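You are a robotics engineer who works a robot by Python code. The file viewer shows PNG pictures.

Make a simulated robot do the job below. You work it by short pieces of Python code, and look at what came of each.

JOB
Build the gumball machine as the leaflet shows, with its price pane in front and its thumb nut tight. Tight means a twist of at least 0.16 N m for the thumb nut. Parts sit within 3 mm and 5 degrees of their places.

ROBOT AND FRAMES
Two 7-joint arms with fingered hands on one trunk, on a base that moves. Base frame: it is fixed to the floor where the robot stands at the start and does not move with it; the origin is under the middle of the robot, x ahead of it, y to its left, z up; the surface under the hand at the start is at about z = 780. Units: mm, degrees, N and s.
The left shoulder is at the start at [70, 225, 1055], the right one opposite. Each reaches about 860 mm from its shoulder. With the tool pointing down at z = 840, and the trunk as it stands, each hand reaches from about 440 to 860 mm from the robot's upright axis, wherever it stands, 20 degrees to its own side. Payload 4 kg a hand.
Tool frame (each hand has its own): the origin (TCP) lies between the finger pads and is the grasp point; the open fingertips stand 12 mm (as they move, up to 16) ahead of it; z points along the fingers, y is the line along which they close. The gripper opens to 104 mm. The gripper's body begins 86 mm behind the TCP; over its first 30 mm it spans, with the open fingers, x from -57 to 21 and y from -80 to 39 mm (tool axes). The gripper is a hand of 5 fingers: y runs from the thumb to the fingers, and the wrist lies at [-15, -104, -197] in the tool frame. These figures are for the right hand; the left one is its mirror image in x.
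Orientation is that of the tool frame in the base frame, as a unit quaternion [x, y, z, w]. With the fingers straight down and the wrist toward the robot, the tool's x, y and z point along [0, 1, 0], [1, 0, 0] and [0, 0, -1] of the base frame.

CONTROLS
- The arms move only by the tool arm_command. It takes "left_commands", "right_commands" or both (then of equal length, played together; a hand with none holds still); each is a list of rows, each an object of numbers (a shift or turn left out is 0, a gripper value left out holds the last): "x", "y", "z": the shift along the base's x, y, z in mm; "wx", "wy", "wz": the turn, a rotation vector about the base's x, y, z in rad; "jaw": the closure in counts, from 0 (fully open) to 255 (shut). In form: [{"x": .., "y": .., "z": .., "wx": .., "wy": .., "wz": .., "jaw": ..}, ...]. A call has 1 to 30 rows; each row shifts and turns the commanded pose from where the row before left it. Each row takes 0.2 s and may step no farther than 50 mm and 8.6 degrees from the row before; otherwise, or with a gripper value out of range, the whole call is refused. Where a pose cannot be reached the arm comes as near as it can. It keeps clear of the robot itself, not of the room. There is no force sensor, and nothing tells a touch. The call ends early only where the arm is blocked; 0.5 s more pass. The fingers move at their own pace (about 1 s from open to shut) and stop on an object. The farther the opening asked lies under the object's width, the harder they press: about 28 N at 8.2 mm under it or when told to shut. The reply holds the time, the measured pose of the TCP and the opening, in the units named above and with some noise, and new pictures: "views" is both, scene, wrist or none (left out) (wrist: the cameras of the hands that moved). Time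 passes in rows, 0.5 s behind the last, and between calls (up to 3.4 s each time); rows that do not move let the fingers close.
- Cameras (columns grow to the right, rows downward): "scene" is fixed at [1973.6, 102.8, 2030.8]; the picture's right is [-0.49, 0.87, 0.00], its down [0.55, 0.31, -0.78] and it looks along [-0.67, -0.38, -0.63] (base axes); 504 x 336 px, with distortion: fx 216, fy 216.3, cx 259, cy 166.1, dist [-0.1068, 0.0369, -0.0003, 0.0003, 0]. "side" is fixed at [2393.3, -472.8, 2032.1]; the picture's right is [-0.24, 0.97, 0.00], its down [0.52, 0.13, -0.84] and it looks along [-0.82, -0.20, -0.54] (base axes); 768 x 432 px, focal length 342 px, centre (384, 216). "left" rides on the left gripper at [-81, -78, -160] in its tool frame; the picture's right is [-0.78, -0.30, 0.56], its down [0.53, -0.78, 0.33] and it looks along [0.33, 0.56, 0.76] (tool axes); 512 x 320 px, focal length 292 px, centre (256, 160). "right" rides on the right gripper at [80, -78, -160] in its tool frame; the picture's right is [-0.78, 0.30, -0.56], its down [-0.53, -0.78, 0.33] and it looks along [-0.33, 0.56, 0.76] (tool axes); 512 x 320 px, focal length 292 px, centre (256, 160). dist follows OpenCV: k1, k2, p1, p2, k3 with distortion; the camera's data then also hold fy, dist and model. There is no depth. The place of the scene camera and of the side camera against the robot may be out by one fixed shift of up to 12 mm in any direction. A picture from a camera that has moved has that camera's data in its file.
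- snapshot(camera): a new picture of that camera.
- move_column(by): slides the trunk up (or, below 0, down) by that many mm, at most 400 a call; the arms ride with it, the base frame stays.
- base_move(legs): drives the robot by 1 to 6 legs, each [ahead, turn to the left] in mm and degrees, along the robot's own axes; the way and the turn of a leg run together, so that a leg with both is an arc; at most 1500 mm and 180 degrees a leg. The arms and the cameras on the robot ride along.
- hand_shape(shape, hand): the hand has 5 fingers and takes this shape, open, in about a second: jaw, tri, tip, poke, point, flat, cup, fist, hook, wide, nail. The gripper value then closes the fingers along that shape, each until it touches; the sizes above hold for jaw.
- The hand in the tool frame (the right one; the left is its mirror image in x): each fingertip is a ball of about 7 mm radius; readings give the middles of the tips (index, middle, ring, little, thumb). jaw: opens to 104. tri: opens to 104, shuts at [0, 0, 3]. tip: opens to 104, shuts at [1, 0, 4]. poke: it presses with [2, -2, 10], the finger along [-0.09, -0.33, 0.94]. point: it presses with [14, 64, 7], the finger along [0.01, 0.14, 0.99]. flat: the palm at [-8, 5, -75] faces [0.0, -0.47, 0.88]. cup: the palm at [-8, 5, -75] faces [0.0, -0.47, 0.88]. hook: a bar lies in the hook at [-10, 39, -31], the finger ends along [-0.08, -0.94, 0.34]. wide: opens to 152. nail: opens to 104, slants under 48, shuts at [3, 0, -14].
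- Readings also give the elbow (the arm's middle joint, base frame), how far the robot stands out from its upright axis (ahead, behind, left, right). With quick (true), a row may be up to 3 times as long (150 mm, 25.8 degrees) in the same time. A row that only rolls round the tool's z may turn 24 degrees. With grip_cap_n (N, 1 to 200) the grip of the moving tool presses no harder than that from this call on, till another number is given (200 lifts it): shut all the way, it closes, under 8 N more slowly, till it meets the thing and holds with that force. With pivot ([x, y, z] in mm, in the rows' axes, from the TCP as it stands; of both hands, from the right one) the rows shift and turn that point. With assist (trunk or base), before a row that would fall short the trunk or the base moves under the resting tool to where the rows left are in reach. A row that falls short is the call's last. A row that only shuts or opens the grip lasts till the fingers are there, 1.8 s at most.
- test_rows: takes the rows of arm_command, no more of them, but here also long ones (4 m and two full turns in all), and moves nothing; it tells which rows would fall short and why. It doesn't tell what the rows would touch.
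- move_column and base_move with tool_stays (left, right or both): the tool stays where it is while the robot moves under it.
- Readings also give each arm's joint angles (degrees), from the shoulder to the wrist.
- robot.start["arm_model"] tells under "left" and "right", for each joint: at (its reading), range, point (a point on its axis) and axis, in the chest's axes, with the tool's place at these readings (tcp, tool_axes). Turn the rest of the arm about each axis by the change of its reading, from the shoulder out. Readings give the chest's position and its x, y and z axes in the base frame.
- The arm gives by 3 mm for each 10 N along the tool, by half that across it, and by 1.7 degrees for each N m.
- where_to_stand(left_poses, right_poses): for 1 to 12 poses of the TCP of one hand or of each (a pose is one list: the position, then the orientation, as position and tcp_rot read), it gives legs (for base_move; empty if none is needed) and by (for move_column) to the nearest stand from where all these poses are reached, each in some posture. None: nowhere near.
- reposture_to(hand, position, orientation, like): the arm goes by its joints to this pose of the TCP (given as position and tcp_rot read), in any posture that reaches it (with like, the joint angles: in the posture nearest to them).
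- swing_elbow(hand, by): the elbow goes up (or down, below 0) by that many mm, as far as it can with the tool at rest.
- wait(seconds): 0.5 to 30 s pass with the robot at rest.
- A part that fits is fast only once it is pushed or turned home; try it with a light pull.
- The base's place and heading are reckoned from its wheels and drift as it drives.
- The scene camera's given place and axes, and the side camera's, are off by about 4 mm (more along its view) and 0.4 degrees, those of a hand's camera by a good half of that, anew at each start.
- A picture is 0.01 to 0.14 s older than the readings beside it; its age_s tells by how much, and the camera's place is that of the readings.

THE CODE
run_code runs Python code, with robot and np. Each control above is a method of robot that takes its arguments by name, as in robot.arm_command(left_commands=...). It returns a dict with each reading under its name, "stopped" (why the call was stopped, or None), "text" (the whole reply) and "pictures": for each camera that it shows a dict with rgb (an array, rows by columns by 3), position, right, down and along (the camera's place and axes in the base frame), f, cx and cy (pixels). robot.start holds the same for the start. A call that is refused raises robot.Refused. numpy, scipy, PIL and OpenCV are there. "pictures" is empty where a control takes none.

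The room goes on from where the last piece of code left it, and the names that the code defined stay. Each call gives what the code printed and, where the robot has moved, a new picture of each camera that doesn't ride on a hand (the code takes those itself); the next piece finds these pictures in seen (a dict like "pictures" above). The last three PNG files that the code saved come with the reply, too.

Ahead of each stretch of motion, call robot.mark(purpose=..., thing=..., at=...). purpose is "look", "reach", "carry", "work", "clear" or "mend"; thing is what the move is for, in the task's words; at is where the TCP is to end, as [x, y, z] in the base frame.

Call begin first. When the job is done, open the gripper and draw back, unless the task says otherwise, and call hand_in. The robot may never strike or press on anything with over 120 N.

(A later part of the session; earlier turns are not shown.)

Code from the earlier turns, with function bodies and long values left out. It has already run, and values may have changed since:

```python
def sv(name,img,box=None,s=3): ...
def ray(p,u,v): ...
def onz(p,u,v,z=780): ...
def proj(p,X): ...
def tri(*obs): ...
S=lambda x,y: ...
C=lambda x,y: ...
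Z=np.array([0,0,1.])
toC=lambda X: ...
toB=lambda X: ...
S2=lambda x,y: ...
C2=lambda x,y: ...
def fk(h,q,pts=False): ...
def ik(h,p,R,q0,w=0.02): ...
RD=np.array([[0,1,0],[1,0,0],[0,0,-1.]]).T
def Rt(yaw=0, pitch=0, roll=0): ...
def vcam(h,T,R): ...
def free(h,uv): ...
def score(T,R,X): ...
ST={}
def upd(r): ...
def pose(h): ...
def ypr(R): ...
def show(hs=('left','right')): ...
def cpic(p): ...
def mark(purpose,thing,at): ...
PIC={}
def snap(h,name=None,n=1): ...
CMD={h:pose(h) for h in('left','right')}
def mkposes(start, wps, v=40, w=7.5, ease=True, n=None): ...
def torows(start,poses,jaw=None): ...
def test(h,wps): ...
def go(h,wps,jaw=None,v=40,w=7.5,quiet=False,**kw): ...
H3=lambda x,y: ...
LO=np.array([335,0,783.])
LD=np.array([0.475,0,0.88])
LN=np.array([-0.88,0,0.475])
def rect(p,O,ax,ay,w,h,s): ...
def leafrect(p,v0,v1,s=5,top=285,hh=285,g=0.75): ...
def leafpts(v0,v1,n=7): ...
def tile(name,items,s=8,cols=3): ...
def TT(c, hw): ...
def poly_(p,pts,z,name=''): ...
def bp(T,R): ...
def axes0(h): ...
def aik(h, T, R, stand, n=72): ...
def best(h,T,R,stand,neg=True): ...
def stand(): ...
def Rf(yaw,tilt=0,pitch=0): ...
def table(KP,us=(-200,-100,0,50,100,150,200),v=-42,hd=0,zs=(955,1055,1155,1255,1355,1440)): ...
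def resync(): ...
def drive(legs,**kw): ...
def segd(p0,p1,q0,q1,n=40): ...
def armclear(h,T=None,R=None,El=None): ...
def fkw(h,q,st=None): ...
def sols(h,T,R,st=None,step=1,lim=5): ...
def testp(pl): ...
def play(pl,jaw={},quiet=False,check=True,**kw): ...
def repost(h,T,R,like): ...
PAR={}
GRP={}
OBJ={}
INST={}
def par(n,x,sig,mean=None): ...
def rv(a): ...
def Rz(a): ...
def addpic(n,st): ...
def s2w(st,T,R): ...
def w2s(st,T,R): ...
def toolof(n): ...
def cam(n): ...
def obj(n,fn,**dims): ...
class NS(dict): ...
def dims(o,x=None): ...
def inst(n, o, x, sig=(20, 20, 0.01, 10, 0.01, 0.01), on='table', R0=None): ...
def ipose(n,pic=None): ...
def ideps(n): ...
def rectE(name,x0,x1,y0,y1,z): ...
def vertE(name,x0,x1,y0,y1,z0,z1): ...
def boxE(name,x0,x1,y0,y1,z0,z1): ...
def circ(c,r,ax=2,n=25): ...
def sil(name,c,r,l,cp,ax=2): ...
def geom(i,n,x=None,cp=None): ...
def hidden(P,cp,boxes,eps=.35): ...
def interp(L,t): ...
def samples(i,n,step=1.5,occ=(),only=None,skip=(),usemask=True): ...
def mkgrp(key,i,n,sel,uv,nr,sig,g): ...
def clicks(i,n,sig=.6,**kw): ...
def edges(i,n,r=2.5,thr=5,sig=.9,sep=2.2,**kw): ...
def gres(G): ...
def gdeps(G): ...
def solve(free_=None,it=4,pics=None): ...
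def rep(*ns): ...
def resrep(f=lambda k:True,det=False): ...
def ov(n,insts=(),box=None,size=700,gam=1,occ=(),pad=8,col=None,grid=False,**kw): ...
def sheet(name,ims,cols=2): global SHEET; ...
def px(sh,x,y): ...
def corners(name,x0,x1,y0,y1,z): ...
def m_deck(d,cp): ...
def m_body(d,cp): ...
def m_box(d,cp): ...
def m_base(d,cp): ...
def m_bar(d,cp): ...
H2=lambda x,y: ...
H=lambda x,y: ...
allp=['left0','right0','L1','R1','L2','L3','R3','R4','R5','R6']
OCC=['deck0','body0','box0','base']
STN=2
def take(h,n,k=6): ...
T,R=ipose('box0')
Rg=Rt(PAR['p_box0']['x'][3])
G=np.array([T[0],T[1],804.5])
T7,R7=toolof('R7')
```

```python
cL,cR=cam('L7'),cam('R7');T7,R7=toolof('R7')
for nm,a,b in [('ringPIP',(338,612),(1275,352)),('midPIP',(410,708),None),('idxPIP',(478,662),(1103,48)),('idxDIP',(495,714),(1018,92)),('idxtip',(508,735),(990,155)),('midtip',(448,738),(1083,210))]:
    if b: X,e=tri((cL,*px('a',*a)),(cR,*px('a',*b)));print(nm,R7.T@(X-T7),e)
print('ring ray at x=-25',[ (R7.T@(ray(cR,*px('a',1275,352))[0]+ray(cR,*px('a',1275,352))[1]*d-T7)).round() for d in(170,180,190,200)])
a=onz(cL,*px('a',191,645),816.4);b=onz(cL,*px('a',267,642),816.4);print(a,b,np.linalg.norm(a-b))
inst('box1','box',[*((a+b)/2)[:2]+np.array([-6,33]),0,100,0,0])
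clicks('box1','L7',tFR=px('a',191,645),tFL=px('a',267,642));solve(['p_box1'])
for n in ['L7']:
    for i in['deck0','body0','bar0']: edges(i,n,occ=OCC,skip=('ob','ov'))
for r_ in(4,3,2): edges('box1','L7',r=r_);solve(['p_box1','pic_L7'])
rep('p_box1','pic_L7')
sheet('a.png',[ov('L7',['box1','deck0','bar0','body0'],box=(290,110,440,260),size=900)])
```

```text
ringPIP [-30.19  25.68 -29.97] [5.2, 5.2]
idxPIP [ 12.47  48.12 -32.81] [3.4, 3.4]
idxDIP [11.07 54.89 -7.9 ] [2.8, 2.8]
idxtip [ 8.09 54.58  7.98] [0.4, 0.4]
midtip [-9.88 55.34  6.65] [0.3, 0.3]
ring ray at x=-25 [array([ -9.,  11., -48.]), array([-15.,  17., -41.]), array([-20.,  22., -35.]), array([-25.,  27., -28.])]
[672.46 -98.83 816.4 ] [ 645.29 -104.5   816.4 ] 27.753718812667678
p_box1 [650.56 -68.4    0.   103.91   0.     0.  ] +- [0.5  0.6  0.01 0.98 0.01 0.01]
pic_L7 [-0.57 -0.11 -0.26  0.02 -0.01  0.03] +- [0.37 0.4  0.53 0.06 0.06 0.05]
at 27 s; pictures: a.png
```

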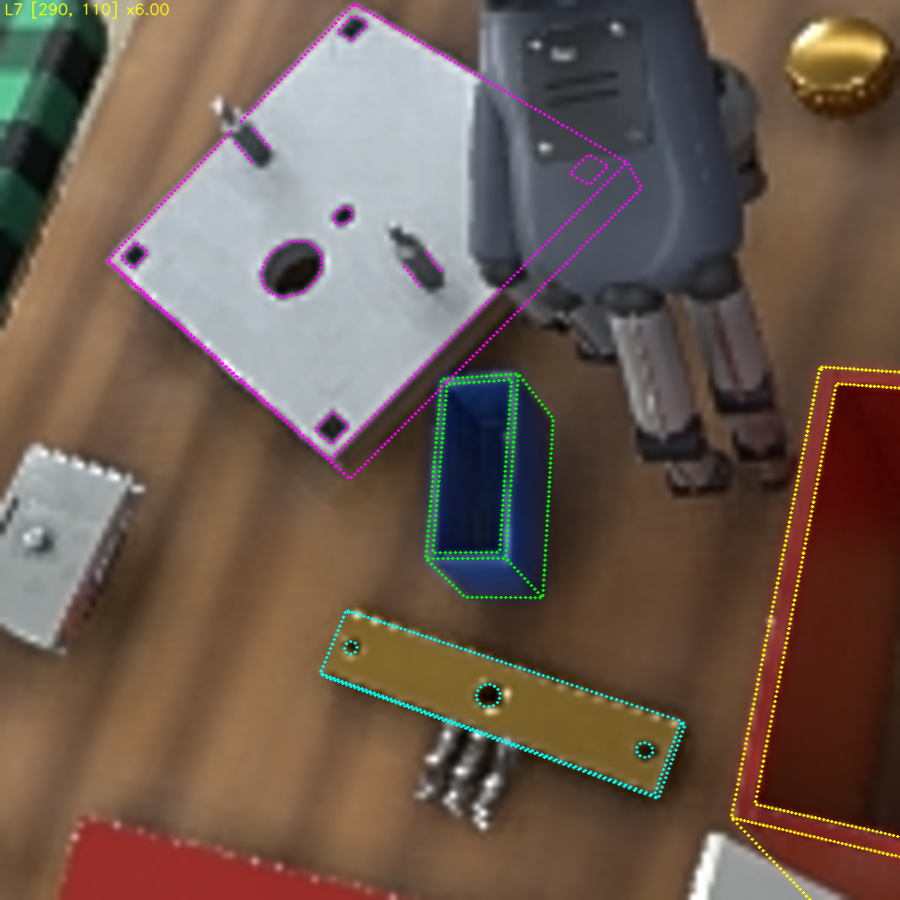

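```python
lib2=r'''
def hand_spheres(h,width,shape='tri'):
    g=width/2+7;S=[(-15,-104,-197,42),(-15,-72,-155,40),(0,-35,-120,22),(-32,-35,-120,25),(5,0,-92,18),(-36,0,-92,21),(10,25,-72,13),(-10,27,-70,13),(-28,24,-72,13),(-45,15,-78,13),(3,-45,-85,20),
      (0,-g,3,7.5),(2,-g-8,-22,10),(3,-35-.4*g,-55,14),(85,-85,-170,25),(50,-85,-170,12)]
    py=33+.33*(g-7);fx={'tri':(8.5,-8.8),'tip':(1,),'nail':(3,),'jaw':(6,-11,-28,-43),'wide':(6,-11,-28,-43)}[shape]
    for x in fx: dz=-16 if x<-40 else 0;S+=[(x,g,4+dz,7.5),(x,(g+py)/2+2,-11+dz,9),(x,py,-30+dz,11)]
    if len(fx)<4: S+=[(-26,25,-32,10),(-42,15,-38,10),(-26,3,-34,9),(-40,-3,-40,9)]
    if len(fx)<2: S+=[(-10,25,-30,10),(-10,3,-32,9)]
    S=np.array(S,float)
    if h=='left': S[:,0]*=-1
    return S
def boxd(P,T,R,b):
    L=(P-T)@R;lo=np.array(b[0::2]);hi=np.array(b[1::2]);q=np.maximum(lo-L,L-hi);return np.linalg.norm(np.maximum(q,0),axis=1)+np.minimum(q.max(1),0)
OBST=[];EXTRA={}
def obstacles():
    O={'table':[(np.array([0,0,0.]),np.eye(3),(322,905,-385,2000,700,PAR['table']['x'][0]))],'leaf':[(LO+[3,0,0],np.stack([-LN,[0,1,0],LD],1),(-2,6,60,497,0,303)),(np.zeros(3),np.eye(3),(335,522,60,497,780,786))]}
    for i in OBST:
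        T,R=ipose(i);g=OBJ[INST[i]['o']]['fn'](dims(INST[i]['o']),np.array([500,0,500.]));O[i]=[(T,R,b if len(b)==6 else (b[0]-b[2]-.5,b[0]+b[2]+.5,b[1]-b[2]-.5,b[1]+b[2]+.5,*b[3])) for b in g['b']]
    O.update(EXTRA);return O
def elbows(h,T,R,st,sw=(-45,20)):
    r,D=aik(h,T,R,st,48)
    if r is None: return None
    Q,mg,El=r;s=1 if h=='left' else -1;Sh=Rz(st[2])@[70,225*s,0]+[st[0],st[1],st[3]];W=T+R@[15*s,-104.4,-197.2];d=(W-Sh)/np.linalg.norm(W-Sh)
    out=np.cross(Z,d)*s;out/=np.linalg.norm(out);up=np.cross(d,out)*s;e=El-Sh;a=np.degrees(np.arctan2(e@up,e@out))
    ok=(mg>2)&(Q[:,1]<92)&(Q[:,5]<15)&(a>sw[0])&(a<sw[1]);return Sh,W,El[ok],Q[ok],a[ok],mg[ok]
def check(h,poses,width=None,shape=None,held=None,ignore=(),st=None,sw=(-45,20),verbose=True,lim=40):
    O={k:v for k,v in obstacles().items() if k not in ignore};S=hand_spheres(h,ST[h+'_gripper_width'] if width is None else width,shape or ST[h+'_shape']);st=st or stand();res={}
    for k,(T,R) in enumerate(poses):
        T,R=s2w(STN,np.array(T,float),R);sets={'hand':(S[:,:3]@R.T+T,S[:,3])}
        if held is not None: sets['held']=(np.asarray(held)[:,:3]@R.T+T,np.asarray(held)[:,3])
        e=elbows(h,T,R,st,sw)
        if e is None or len(e[2])==0: res.setdefault('NOIK',[]).append(k)
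        else:
            Sh,W,El=e[:3];t=np.linspace(0,1,12)[:,None,None];P=np.vstack([(W+(El-W)*t).reshape(-1,3),(Sh+(El-Sh)*t).reshape(-1,3)]);sets['arm']=(P,np.full(len(P),50.))
        for nm,(P,r) in sets.items():
            for o,bs in O.items():
                dd=np.min([boxd(P,*b)-r for b in bs],0);d=dd.min()
                if d<lim and d<res.get(nm+'-'+o,(1e9,))[0]: res[nm+'-'+o]=(round(float(d)),k,int(dd.argmin()) if nm=='hand' else '')
    if verbose: print('check',len(poses),res)
    return res
'''
open('lib2.py','w').write(lib2);exec(lib2)
OBST[:]=['base','body0','deck0','bar0','box1']
T1=ipose('box1')[0];G=np.array([T1[0],T1[1],805]);Rg=Rt(103.9-180)
for sw in((-45,20),(-25,0),(0,30)): check('right',[(G+[0,0,z],Rg) for z in(150,100,50,0)],width=88,sw=sw,lim=70)
e=elbows('right',G,Rg,stand(),(-90,90));print(np.c_[e[3],e[4],e[5]].round())
wp=[((590,-150,900),Rt(100)),((600,-170,1040),Rt(60)),((600,-120,1090),Rt(0)),((635,-80,1030),Rt(-50)),(G+[0,0,90],Rg)]
ps=mkposes(CMD['right'],wp,45,8.4);check('right',ps,lim=60);testp({'right':ps+[(G,Rg)]})
```

```text
check 4 {'arm-base': (-5, 2, ''), 'hand-table': (14, 3, 16), 'hand-deck0': (4, 3, 16), 'hand-bar0': (9, 3, 11), 'hand-box1': (8, 3, 20), 'arm-leaf': (61, 2, ''), 'hand-body0': (63, 3, 5)}
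check 4 {'NOIK': [0], 'arm-base': (-5, 2, ''), 'hand-table': (14, 3, 16), 'hand-deck0': (4, 3, 16), 'hand-bar0': (9, 3, 11), 'hand-box1': (8, 3, 20), 'arm-leaf': (62, 2, ''), 'hand-body0': (63, 3, 5)}
check 4 {'arm-base': (7, 2, ''), 'hand-table': (14, 3, 16), 'hand-deck0': (4, 3, 16), 'hand-bar0': (9, 3, 11), 'hand-box1': (8, 3, 20), 'arm-leaf': (60, 3, ''), 'hand-body0': (63, 3, 5)}
[[  90.  -19. -142.   37.  104.  -83.  130.   51.    4.]
 [  88.  -18. -136.   37.   97.  -85.  130.   43.    5.]
 [  87.  -16. -129.   37.   90.  -88.  130.   36.    7.]
 [  85.  -15. -122.   37.   83.  -90.  130.   28.    8.]
 [  82.  -14. -116.   37.   76.  -93.  130.   21.    9.]
 [  80.  -13. -109.   37.   68.  -95.  129.   13.   10.]
 [  78.  -12. -103.   37.   61.  -97.  128.    6.   11.]
 [  76.  -12.  -96.   37.   54.  -99.  127.   -2.   11.]
 [  73.  -12.  -89.   37.   47. -101.  125.   -9.   11.]
 [  71.  -12.  -83.   37.   39. -103.  123.  -17.   11.]
 [  69.  -12.  -76.   37.   32. -104.  121.  -24.   11.]
 [  66.  -13.  -69.   37.   24. -106.  119.  -32.    9.]
 [  64.  -14.  -63.   37.   16. -106.  116.  -39.    9.]
 [  62.  -15.  -56.   37.    8. -107.  114.  -47.    8.]
 [  60.  -16.  -49.   37.    1. -107.  111.  -54.    7.]
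 [  58.  -18.  -43.   37.   -7. -107.  109.  -62.    5.]
 [  57.  -20.  -36.   37.  -15. -106.  106.  -69.    3.]]
check 25 {'hand-table': (36, 0, 16), 'hand-base': (38, 2, 14), 'hand-body0': (26, 0, 18), 'hand-deck0': (39, 0, 11), 'hand-box1': (45, 0, 23), 'arm-base': (-5, 24, '')}
at 27 s; pictures: scene, side
```

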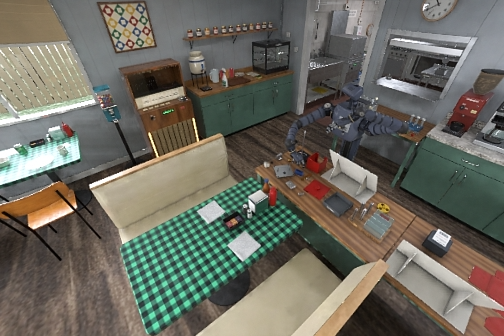

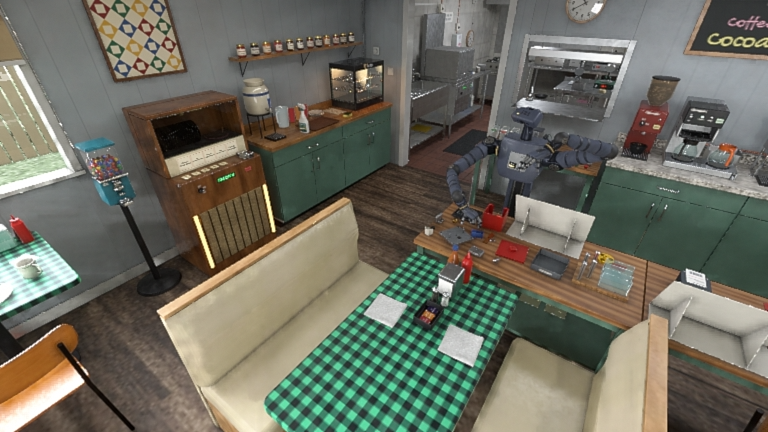

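```python
print('leg',onz(cam('R1'),*H(165,552),0),onz(cam('R1'),*H(190,560),0),onz(cam('L2'),*H2(932,428),0),onz(cam('L2'),*H2(958,428),0))
def quality(h,T,R,st,sw=(-40,10),obs=('base','leaf')):
    T=np.array(T,float);e=elbows(h,T,R,st,sw)
    if e is None or len(e[2])==0: return None
    Sh,W,El,Q,a,mg=e;t=np.linspace(0,1,12)[:,None,None];P=np.vstack([(W+(El-W)*t).reshape(-1,3),(Sh+(El-Sh)*t).reshape(-1,3)])
    return min(min((boxd(P,*b)-50).min() for b in OO[o]) for o in obs),mg.max()
OO=obstacles()
def table2(KP,stands,zs=(1000,1055,1110,1155,1205,1255,1305,1355,1400,1440),cl=25,m=10):
    print(' '*13,*['%-14s'%str(s).replace(' ','') for s in stands])
    for nm,h,T,R in KP:
        o=[]
        for s in stands:
            ok=[(z,q) for z in zs for q in [quality(h,T,R,(*s,z))] if q and q[0]>cl and q[1]>m]
            o.append('%4d-%4d(%3d)'%(ok[0][0],ok[-1][0],max(q[0] for z,q in ok)) if ok else '      -       ')
        print('%-13s'%nm,*o)
KP=[('boxA','right',G,Rf(104)),('boxB','right',G,Rf(-76)),('box place','right',(459,-261,820),Rf(0)),
('ramp pick A','right',(790,-321,803),Rf(72,-35)),('ramp place A','right',(425,-221,818),Rf(88,-35)),
('body pick','right',(455,-33,865),Rf(94,-45)),('body top','right',(440,-222,1175),Rf(88,-45)),('body place','right',(440,-222,880),Rf(88,-45)),
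('door pick','right',(625,-340,820),Rf(-93)),('door place','right',(393,-220,890),Rf(0)),
('coin pick','right',(830,0,790),Rf(86)),('coin place','right',(393,-220,930),Rf(90,-90)),('coin pickL','left',(830,0,790),Rf(-94)),('coin placeL','left',(393,-220,930),Rf(-90,90)),
('crank pickL','left',(826,113,800),Rf(-30)),('crank placeL','left',(375,-220,875),Rf(-90,90)),('obsL','left',(450,-40,1000),Rf(-70,0,20))]
table2(KP,[(22,-43,0),(22,-43,20),(22,-43,40),(22,-43,60),(80,-43,0),(80,-43,20),(130,-43,0),(130,-43,20),(130,-43,-20),(180,-43,0)])
```

```text
leg [ 342.48 -322.7     0.  ] [ 346.89 -358.39    0.  ] [ 384.52 -305.49    0.  ] [ 344.24 -316.55    0.  ]
              (22,-43,0)     (22,-43,20)    (22,-43,40)    (22,-43,60)    (80,-43,0)     (80,-43,20)    (130,-43,0)    (130,-43,20)   (130,-43,-20)  (180,-43,0)   
boxA                -        1000-1110( 40) 1000-1110( 43) 1440-1440( 36) 1000-1155( 44) 1000-1255( 59) 1000-1400( 70) 1000-1440( 61) 1000-1000( 25) 1000-1440( 79)
boxB                -        1355-1355( 47) 1400-1440( 56) 1440-1440( 58) 1305-1305( 26) 1400-1440( 51)       -        1440-1440( 50)       -        1400-1400( 31)
box place     1155-1440( 57) 1255-1440( 57) 1255-1440( 57) 1355-1440( 57) 1255-1440( 57) 1305-1440( 57) 1305-1440( 57) 1305-1440( 57) 1205-1440( 57) 1305-1440( 57)
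ramp pick A   1000-1205(138) 1000-1305(143) 1000-1355(124) 1055-1305( 82) 1000-1305(152) 1000-1400(146) 1000-1400(159) 1000-1440(134) 1000-1255(149) 1000-1440(160)
ramp place A  1155-1440(111) 1255-1440(111) 1255-1440(111) 1400-1440(111) 1255-1440(111) 1255-1440(111) 1255-1440(111) 1305-1440(111) 1205-1440(111) 1305-1440(111)
body pick     1155-1440( 68) 1255-1440( 50) 1305-1440( 55) 1305-1440( 86) 1205-1440( 48) 1440-1440( 27) 1400-1440( 28)       -        1155-1440( 57)       -       
body top      1000-1110(242)       -              -              -        1000-1055(235)       -        1000-1055(201)       -        1000-1110(242)       -       
body place    1255-1440(121) 1305-1440(121) 1305-1440(121)       -        1305-1440(121) 1305-1440(121) 1305-1440(121) 1355-1440(121) 1255-1440(121) 1355-1440(121)
door pick     1155-1255( 49) 1205-1305( 56) 1205-1255( 51)       -        1205-1355( 62) 1205-1400( 74) 1205-1440( 78) 1255-1440( 74) 1155-1305( 63) 1255-1440( 84)
door place    1305-1440(112) 1355-1440(112) 1400-1440(112)       -        1355-1440(112) 1400-1440(112) 1400-1440(110) 1400-1440(112) 1355-1440(112) 1400-1440( 98)
coin pick           -              -              -              -              -              -              -              -              -              -       
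coin place    1255-1440(184) 1255-1440(184)       -              -        1255-1440(184) 1400-1400(184) 1305-1440(184)       -        1255-1440(184)       -       
coin pickL          -              -              -              -              -              -              -              -        1255-1255( 38)       -       
coin placeL   1205-1440(186) 1110-1355(179)       -              -        1305-1440(162) 1205-1400(177) 1355-1440(137)       -        1400-1440( 90)       -       
crank pickL         -              -              -              -              -              -              -              -        1400-1400( 36) 1400-1400( 56)
crank placeL  1205-1400(173) 1110-1305(163)       -              -        1255-1400(157) 1155-1305(137) 1305-1355( 88)       -        1400-1400( 87)       -       
obsL          1110-1440( 72) 1000-1440( 72) 1000-1440( 72)       -        1305-1440( 72) 1055-1440( 72) 1355-1440( 72) 1155-1440( 72) 1440-1440( 72) 1400-1440( 72)
at 27 s; pictures: none, as the robot has not moved
```

```python
table2(KP[:10],[(80,-35,15),(100,-30,15),(100,-30,20),(100,-25,25),(110,-30,10)],zs=(1155,1205,1255,1280,1305,1330,1355,1400,1440))
for st in[(100,-30,15,1280),(100,-30,15,1305),(100,-30,20,1305),(100,-30,20,1330)]:
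    print(st)
    for sw in((-45,-25),(-25,-5),(-5,20)): check('right',[(G+[0,0,z],Rt(104)) for z in(150,100,50,0)],width=88,sw=sw,lim=90,st=st,ignore=('table','deck0','bar0','box1','body0'))
```

```text
(80,-35,15)    (100,-30,15)   (100,-30,20)   (100,-25,25)   (110,-30,10)  
boxA          1155-1255( 51) 1155-1255( 59) 1155-1440( 55) 1155-1440( 53) 1155-1280( 54)
boxB          1400-1400( 56) 1400-1440( 54) 1440-1440( 63) 1440-1440( 52) 1400-1400( 45)
box place     1280-1440( 57) 1280-1440( 57) 1280-1440( 57) 1280-1440( 57) 1280-1440( 57)
ramp pick A   1155-1355(145) 1155-1400(142) 1155-1400(132) 1155-1400(119) 1155-1400(152)
ramp place A  1255-1440(111) 1255-1440(111) 1255-1440(111) 1255-1440(111) 1255-1440(111)
body pick     1400-1440( 36) 1440-1440( 31)       -              -        1440-1440( 29)
body top            -              -              -              -              -       
body place    1305-1440(121) 1305-1440(121) 1305-1440(121) 1305-1440(121) 1305-1440(121)
door pick     1205-1400( 73) 1205-1400( 76) 1205-1440( 74) 1205-1355( 75) 1205-1400( 75)
door place    1400-1440(112) 1400-1440(112) 1400-1440(112) 1400-1440(112) 1400-1440(112)
(100, -30, 15, 1280)
check 4 {'arm-base': (25, 3, '')}
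check 4 {'arm-base': (47, 3, '')}
check 4 {'arm-base': (71, 3, '')}
(100, -30, 15, 1305)
check 4 {'arm-base': (20, 3, '')}
check 4 {'arm-base': (41, 3, '')}
check 4 {'arm-base': (67, 3, '')}
(100, -30, 20, 1305)
check 4 {'arm-base': (17, 3, '')}
check 4 {'arm-base': (51, 3, '')}
check 4 {'arm-base': (79, 3, '')}
(100, -30, 20, 1330)
check 4 {'arm-base': (13, 3, '')}
check 4 {'arm-base': (46, 3, '')}
check 4 {'arm-base': (66, 3, '')}
at 27 s; pictures: none, as the robot has not moved
```

```python
def column(by,**kw):
    r=upd(robot.move_column(by=float(by),**kw));ts=kw.get('tool_stays')
    for h in CMD:
        if ts not in(h,'both'): CMD[h]=(CMD[h][0]+[0,0,by],CMD[h][1])
    for h in CMD: print(h,'err',(pose(h)[0]-CMD[h][0]).round(1),end=' ')
    print('chest',toC(ST['chest position']).round(1),r['stopped']);return r
def newstand():
    global STN
    prev=PAR['st_%s'%STN]['x'].copy();STN+=1;par('st_%s'%STN,prev,[5,5,.6])
mark('mend','coin box',G)
column(125)
drive([[79,15.8]],tool_stays='right');newstand()
ps=mkposes(CMD['right'],[(G+[0,0,70],Rt(104))],40);check('right',ps)
play({'right':ps})
take('right','R8');take('left','L8')
sheet('a.png',[ov('R8',['box1','deck0','body0','base','bar0'],box=(0,0,512,320),size=1280),ov('L8',['box1','deck0','body0','base','bar0'],box=(256,0,512,160),size=1280)],cols=1)
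```

```text
left err [ 0.6 -0.2 -1.7] right err [ 2.   0.1 -1.5] chest [  22.6  -43.3 1281.1] None
left [ 540.75  239.51 1354.8 ] ypr [-29.4   10.01  -0.22] w 103.5 q [-35.8, 126.5, 67.4, 106.1, 120.6, -56.4, 7.0] elb [ 175.06  481.54 1448.6 ]
right [ 590.79 -143.    928.4 ] ypr [104.66  -0.     0.  ] w 90.2 q [48.3, 62.3, -64.4, 102.8, 102.1, -61.8, -62.6] elb [ 431.14 -473.15 1174.2 ]
t 32.4 chest [ 106.04  -32.87 1280.9 ] head 15.2 stopped None
check 4 {}
EXTRA {"right joints allow a turn about the tool's z of": [150.0, -130.0]}
right at [650.8 -68.6 876.3] ypr [104.3  -0.    0.2] err [ 0.2 -0.2  1.3] [-0.1  0.2  0.3] w 90.2 q [51, 43, -66, 82, 97, -63, -65] elb [ 480 -387 1127] {'cam': 117, 'wrist': 199, 'fore': 84, 'leaf': 260} n 4 t 33.7
at 34 s; pictures: scene, side, a.png
```

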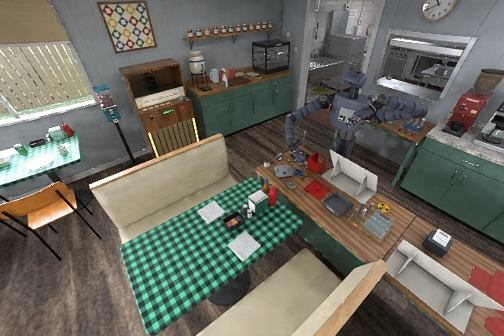

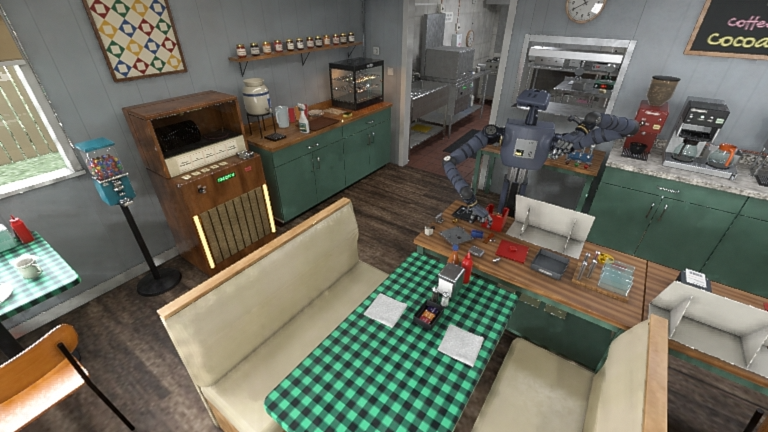

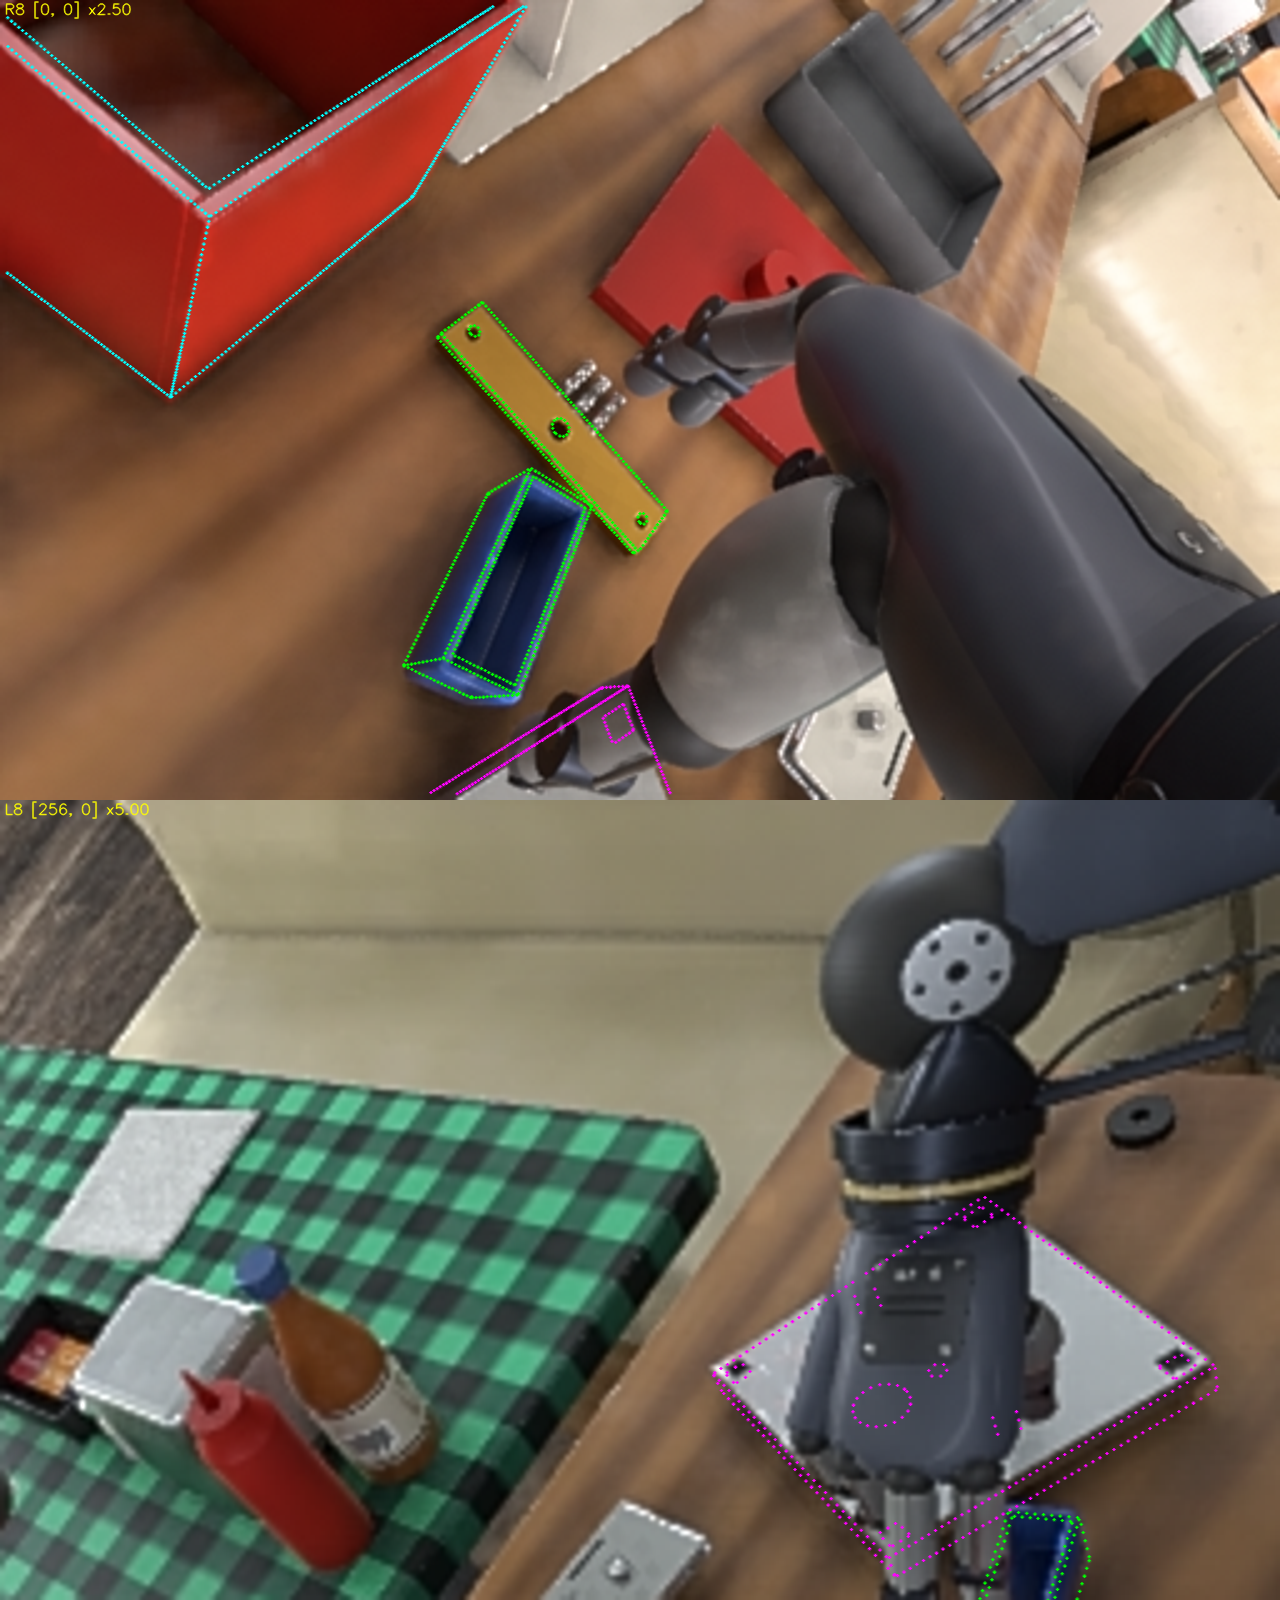

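```python
SK={'base':('rim','ob','ov'),'deck':('ob','ov'),'bar':('ob','ov')}
def fitpic(n,insts,free_=(),rs=(4,2.5,2),occ=None,**kw):
    for r_ in rs:
        for i in insts: edges(i,n,r=r_,occ=OBST if occ is None else occ,skip=SK.get(INST[i]['o'],()),**kw)
        solve(['pic_'+n,'st_%s'%PIC[n]['st'],*free_] if PIC[n]['st']!=2 else ['pic_'+n,*free_],it=2)
    resrep(lambda k:k[1]==n);rep('pic_'+n,'st_%s'%PIC[n]['st'],*free_)
fitpic('R8',['body0','bar0','box1'],['p_box1'],rs=(5,3,2))
T1,Rb=w2s(STN,*ipose('box1'));yw=np.degrees(np.arctan2(Rb[1,0],Rb[0,0]));G=np.array([T1[0],T1[1],806]);Rg=Rt(yw);print(G,yw)
ps=mkposes(CMD['right'],[(G+[0,0,25],Rg),(G,Rg)],25);r=check('right',ps,width=82,sw=(-30,10))
if min(v[0] for v in r.values())>2:
    play({'right':ps},{'right':50});take('right','R9');print(ST['right_fingertips'])
    sheet('a.png',[ov('R9',['box1','deck0','bar0'],box=(130,100,350,320),size=800)])
```

```text
('body0', 'R8', 'e') 577 med|r| 0.48 ; ('bar0', 'R8', 'e') 153 med|r| 0.15 ; ('box1', 'R8', 'e') 277 med|r| 0.29 ; 
pic_R8 [0.   0.01 0.05 0.13 0.29 0.  ] +- [0.69 0.69 0.2  0.04 0.05 0.09]
st_3 [0.19 0.72 0.25] +- [0.75 0.77 0.1 ]
p_box1 [650.19 -67.75   0.   105.08   0.     0.  ] +- [0.14 0.19 0.01 0.19 0.01 0.01]
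[650.65 -69.34 806.  ] 104.8338928206186
check 4 {'hand-box1': (6, 3, 17), 'hand-deck0': (13, 3, 11), 'hand-table': (15, 3, 16), 'hand-bar0': (9, 3, 19)}
EXTRA {"right joints allow a turn about the tool's z of": [200.0, -110.0]}
right at [652.1 -70.3 805.6] ypr [104.7   0.1   0.2] err [ 1.5 -1.  -0.4] [ 0.   0.3 -0.2] w 82.1 q [47, 39, -68, 72, 98, -58, -75] elb [ 475 -365 1101] {'cam': 118, 'wrist': 200, 'fore': 71, 'leaf': 264} n 4 t 34.8
[[9.4, 48.9, 4.0], [-9.4, 49.0, 3.8], [-25.1, -7.5, -55.6], [-37.0, -8.1, -61.3], [0.3, -49.5, 3.6]]
at 35 s; pictures: scene, side, a.png
```

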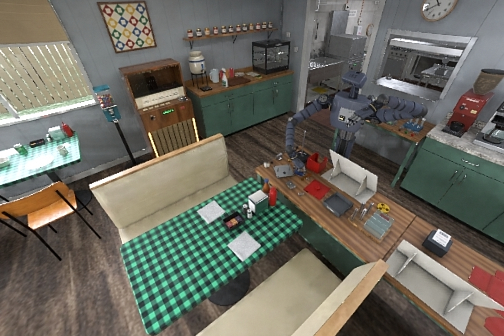

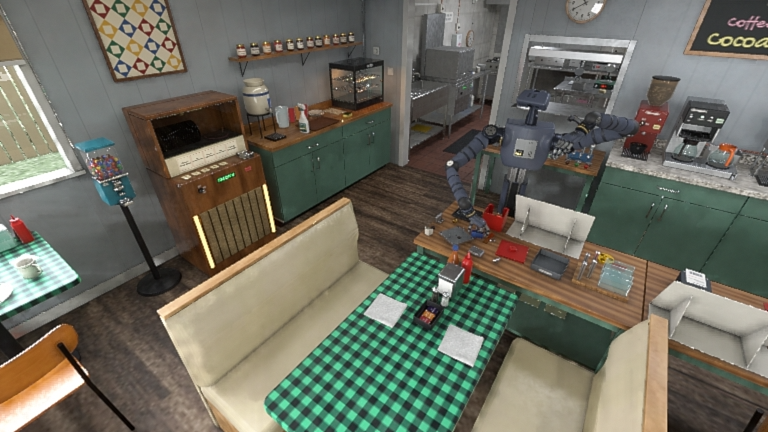

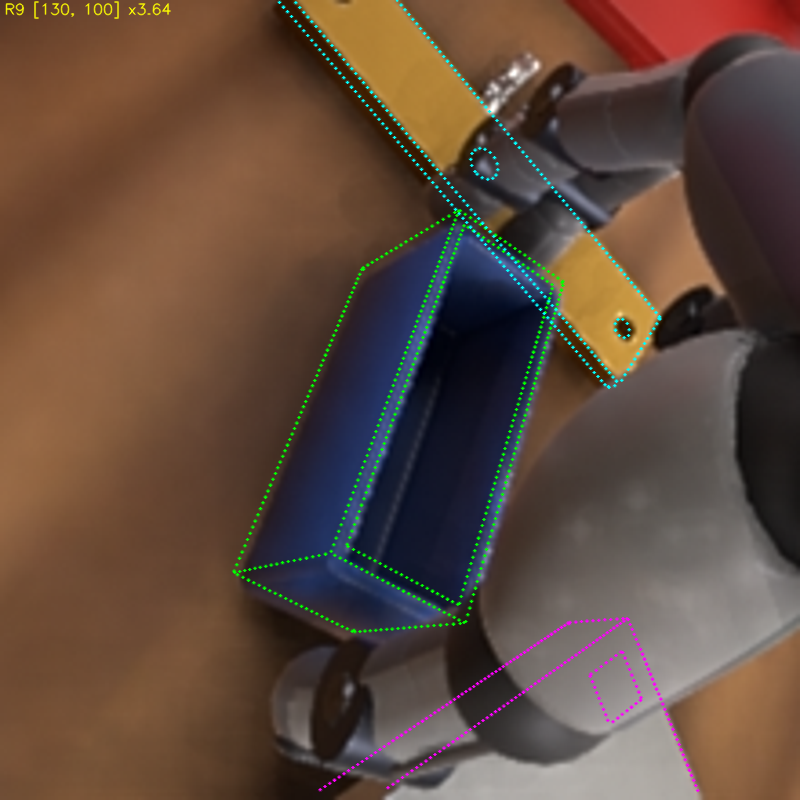

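```python
clicks('box1','R9',tBL=px('a',455,220),tBR=px('a',558,293),tFR=px('a',463,637),tFL=px('a',331,565),bFL=px('a',243,585))
GRP.pop(('box1','R8','e'));GRP.pop(('box1','L7','e'));GRP.pop(('box1','L7','c'));edges('bar0','R9',skip=('ob','ov','hole'));solve(['p_box1','pic_R9'])
for it in range(2):
    for n in('R8','R9'): edges('box1',n,skip=('ob',));edges('bar0',n,skip=('ob','ov'),occ=['box1']);edges('body0',n,skip=('ob',))
    solve(it=2)
rep('cam_right','table','st_3','pic_R8','pic_R9','d_box','p_box1','p_box0','d_body');resrep(lambda k:k[1] in('R8','R9'),True)
T9,R9=toolof('R9');print('in tool',R9.T@(ipose('box1')[0]-T9))
sheet('a.png',[ov('R9',['box1'],size=600),ov('R8',['box1'],size=600),ov('R8',['body0'],box=(0,0,220,170),size=600),ov('R6',['body0'],box=(70,0,310,160),size=600)])
```

```text
cam_right [ 1.54  0.25 -0.9  -0.06  0.41 -0.03  0.02] +- [0.63 0.65 1.61 0.09 0.06 0.11 0.05]
table [778.95] +- [1.67]
st_3 [ 0.68 -0.1   0.46] +- [0.75 0.75 0.1 ]
pic_R8 [ 0.42  0.14  0.44 -0.05  0.1  -0.07] +- [0.5  0.5  0.38 0.07 0.07 0.07]
pic_R9 [-0.41 -0.15  0.18 -0.07  0.13  0.08] +- [0.5  0.5  0.38 0.08 0.07 0.07]
d_box l=34.06(0.11) w=13.57(0.06) h=36.22(0.34) t=2.37(0.06)
p_box1 [651.75 -68.77   0.   105.35   0.     0.  ] +- [0.77 0.83 0.01 0.2  0.01 0.01]
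p_box0 [ 587.29 -144.31    0.    104.46    0.      0.  ] +- [0.6  0.69 0.01 0.2  0.01 0.01]
d_body a=62.61(0.12) w=4.40(0.04) h=109.28(0.23) s=31.34(0.61) sb=14.87(1.45)
('body0', 'R8', 'e') {'otB': (0.29, 97), 'otR': (0.45, 79), 'ovBR': (-0.07, 41), 'ovBL': (-0.03, 56), 'itB': (-0.48, 90), 'itR': (-0.67, 78)}
('bar0', 'R8', 'e') {'otF': (-0.03, 72), 'otB': (-0.01, 7), 'otR': (-0.17, 10), 'otL': (-0.02, 11), 'hole': (-0.13, 14), 'hL': (0.03, 9), 'hR': (-0.16, 10)}
('box1', 'R9', 'c') 10 med|r| 0.56 [ 0.6  0.1  1.7  0.1  0.6  0.1 -0.8  0.5 -2.4 -0.2]; ('bar0', 'R9', 'e') {'otF': (-0.03, 43), 'otB': (0.02, 52), 'otR': (0.06, 11), 'hR': (-0.3, 11)}
('box1', 'R8', 'e') {'otF': (1.08, 18), 'otB': (-1.14, 17), 'otR': (-0.15, 52), 'otL': (-2.46, 22), 'ovFR': (0.28, 8), 'ovFL': (0.81, 6), 'ovBL': (-0.15, 9), 'itF': (-0.03, 16), 'itB': (0.11, 14), 'itR': (0.1, 42), 'itL': (0.04, 49)}
('box1', 'R9', 'e') {'otF': (1.38, 5), 'otB': (-0.03, 20), 'otR': (-0.35, 15), 'otL': (0.33, 63), 'ovFL': (0.34, 1), 'ovBL': (-0.35, 17), 'itF': (0.24, 5), 'itB': (-1.27, 17), 'itR': (-1.32, 21), 'itL': (-0.16, 59)}
('body0', 'R9', 'e') {'ovBR': (0.01, 81), 'ovBL': (-0.2, 31)}

in tool [-0.4   0.15 28.07]
at 35 s; pictures: a.png
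```

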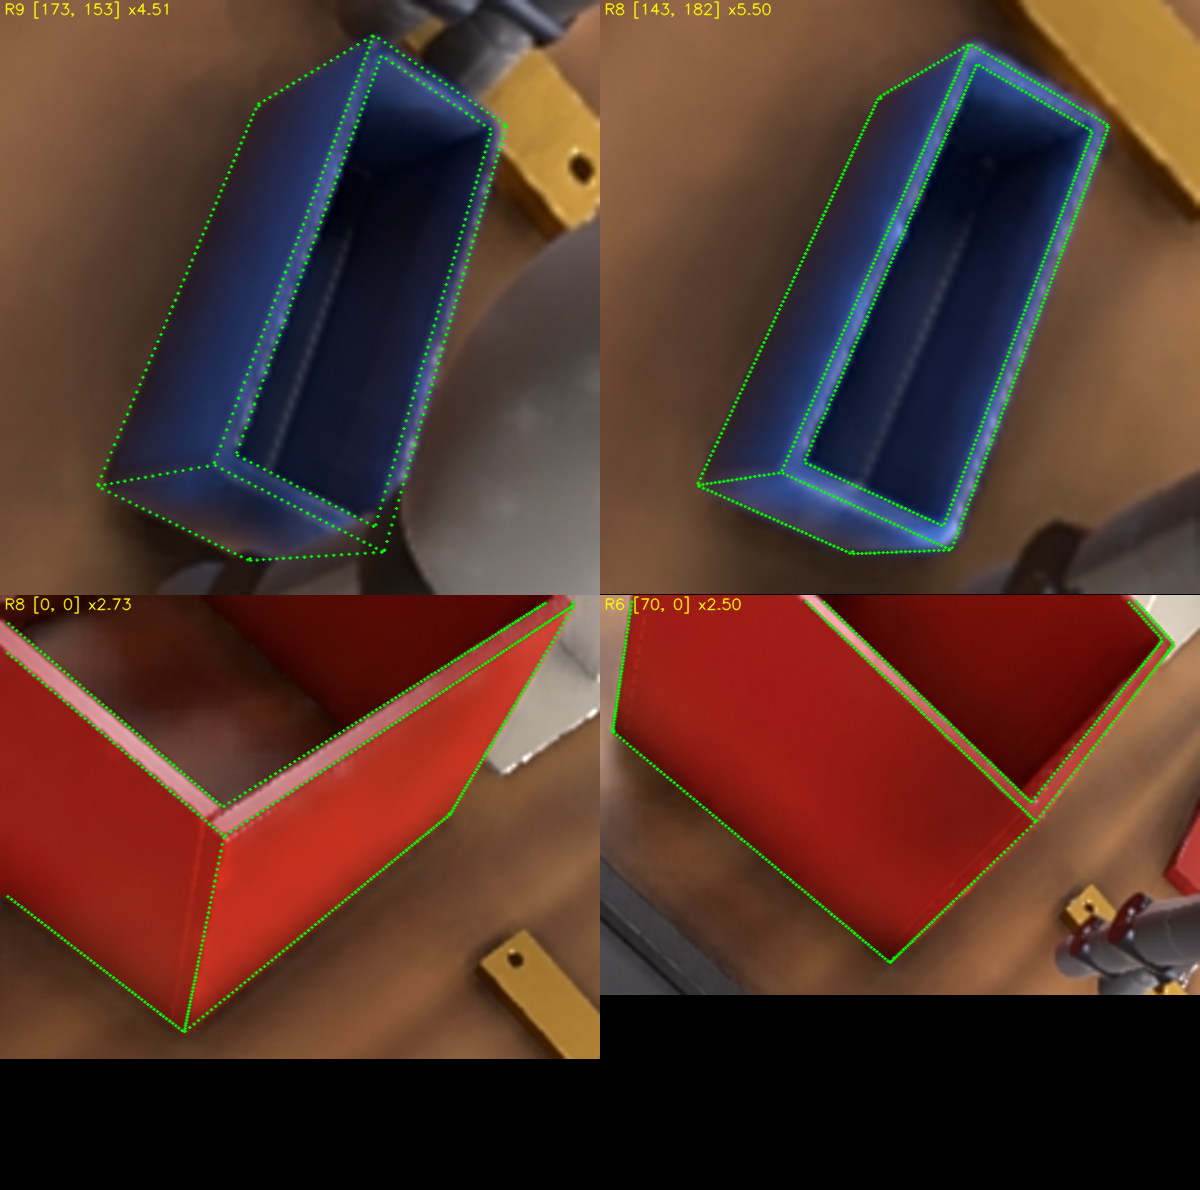

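```python
def grip(h,jaw,cap=None,n=1):
    kw={} if cap is None else dict(grip_cap_n=cap)
    r=upd(robot.arm_command(**{h+'_commands':[dict(jaw=jaw)]+[dict(x=0)]*(n-1)},**kw));print(h,'w',ST[h+'_gripper_width'],ST[h+'_fingertips'],'t',ST['time_s'],r['stopped'],{k:r[k] for k in r if k not in robot.start and 'joints allow' not in k});return r
def mach(x,y,z,yaw=0):
    # machine frame (x back, y left, z over the counter) -> reckoned work frame
    T,R=ipose('base');return w2s(STN,T+R@[x,y,z],R@Rz(yaw))
def boxheld(T,R,b,r=1.5,n=4):
    g=np.stack(np.meshgrid(*[np.linspace(b[2*k]+r,b[2*k+1]-r,n) for k in range(3)]),-1).reshape(-1,3);return np.c_[g@R.T+T,np.full(len(g),r)]
d=dims('base');Tp,Rp=mach((d.x2+d.x3)/2,(d.y2+d.y3)/2,d.h);print(Tp)
Rpl=Rp@RD;hover=Tp+[0,-3,28+22]
wp=[(G+[0,0,45],Rg),((625,-190,905),Rt(85)),((560,-305,905),Rt(50)),((478,-300,880),Rt(12)),(hover,Rpl)]
ps=mkposes(CMD['right'],wp,45,8.3);held=boxheld(np.array([0,0,28.]),np.diag([1,-1,-1.]),(-13.5,13.5,-34,34,0,36))
OBST.remove('box1');r=check('right',ps,width=68,held=held,lim=60);print(testp({'right':ps}))
mark('reach','coin box',G);grip('right',255,12)
```

```text
[ 458.03 -261.06  793.49]
check 16 {'hand-table': (38, 0, 16), 'hand-deck0': (28, 0, 11), 'hand-bar0': (32, 0, 19), 'held-table': (21, 0, ''), 'held-deck0': (20, 0, ''), 'held-bar0': (24, 0, ''), 'arm-base': (32, 0, ''), 'hand-base': (15, 15, 4), 'held-base': (22, 15, '')}
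True
right w 65.3 [[8.3, 40.9, 3.9], [-9.4, 40.3, 4.1], [-25.0, -6.8, -58.9], [-35.8, -7.2, -65.2], [-0.9, -39.0, 3.1]] t 36.3 None {}
at 36 s; pictures: scene, side
```

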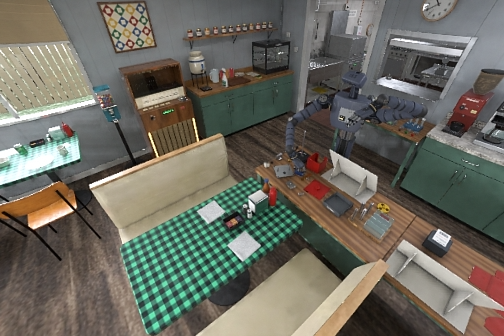

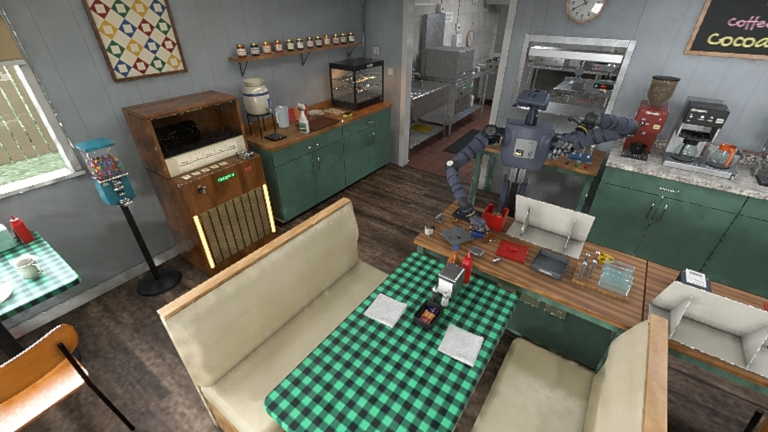

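```python
take('right','R10')
mark('carry','coin box',Tp+[0,0,28])
play({'right':ps})
take('right','R11')
def hold(new,old,n,sig=(2,2,1,2,1.5,1.5)):
    T,R=ipose(old,n);Tt,Rt_=toolof(n);inst(new,INST[old]['o'],[*(Rt_.T@(T-Tt)),0,0,0],sig,on='tool',R0=Rt_.T@R)
hold('boxH','box1','R9')
sheet('a.png',[ov('R10',['boxH'],size=600),ov('R11',['boxH'],size=600)]);sheet('b.png',[ov('R11',['boxH','base'],box=(0,0,512,320),size=1280,gam=.7)])
```

```text
EXTRA {"right joints allow a turn about the tool's z of": [80.0, -50.0]}
right at [ 459.4 -266.7  843.5] ypr [-2.2 -0.   0.2] err [ 1.3 -2.7  0. ] [ 0.2  0.  -0. ] w 64.4 q [46, 80, -114, 137, -13, -68, 115] elb [ 359 -529 1222] {'cam': 51, 'wrist': 25, 'fore': 60, 'leaf': 304} n 16 t 40.2
at 40 s; pictures: scene, side, a.png, b.png
```

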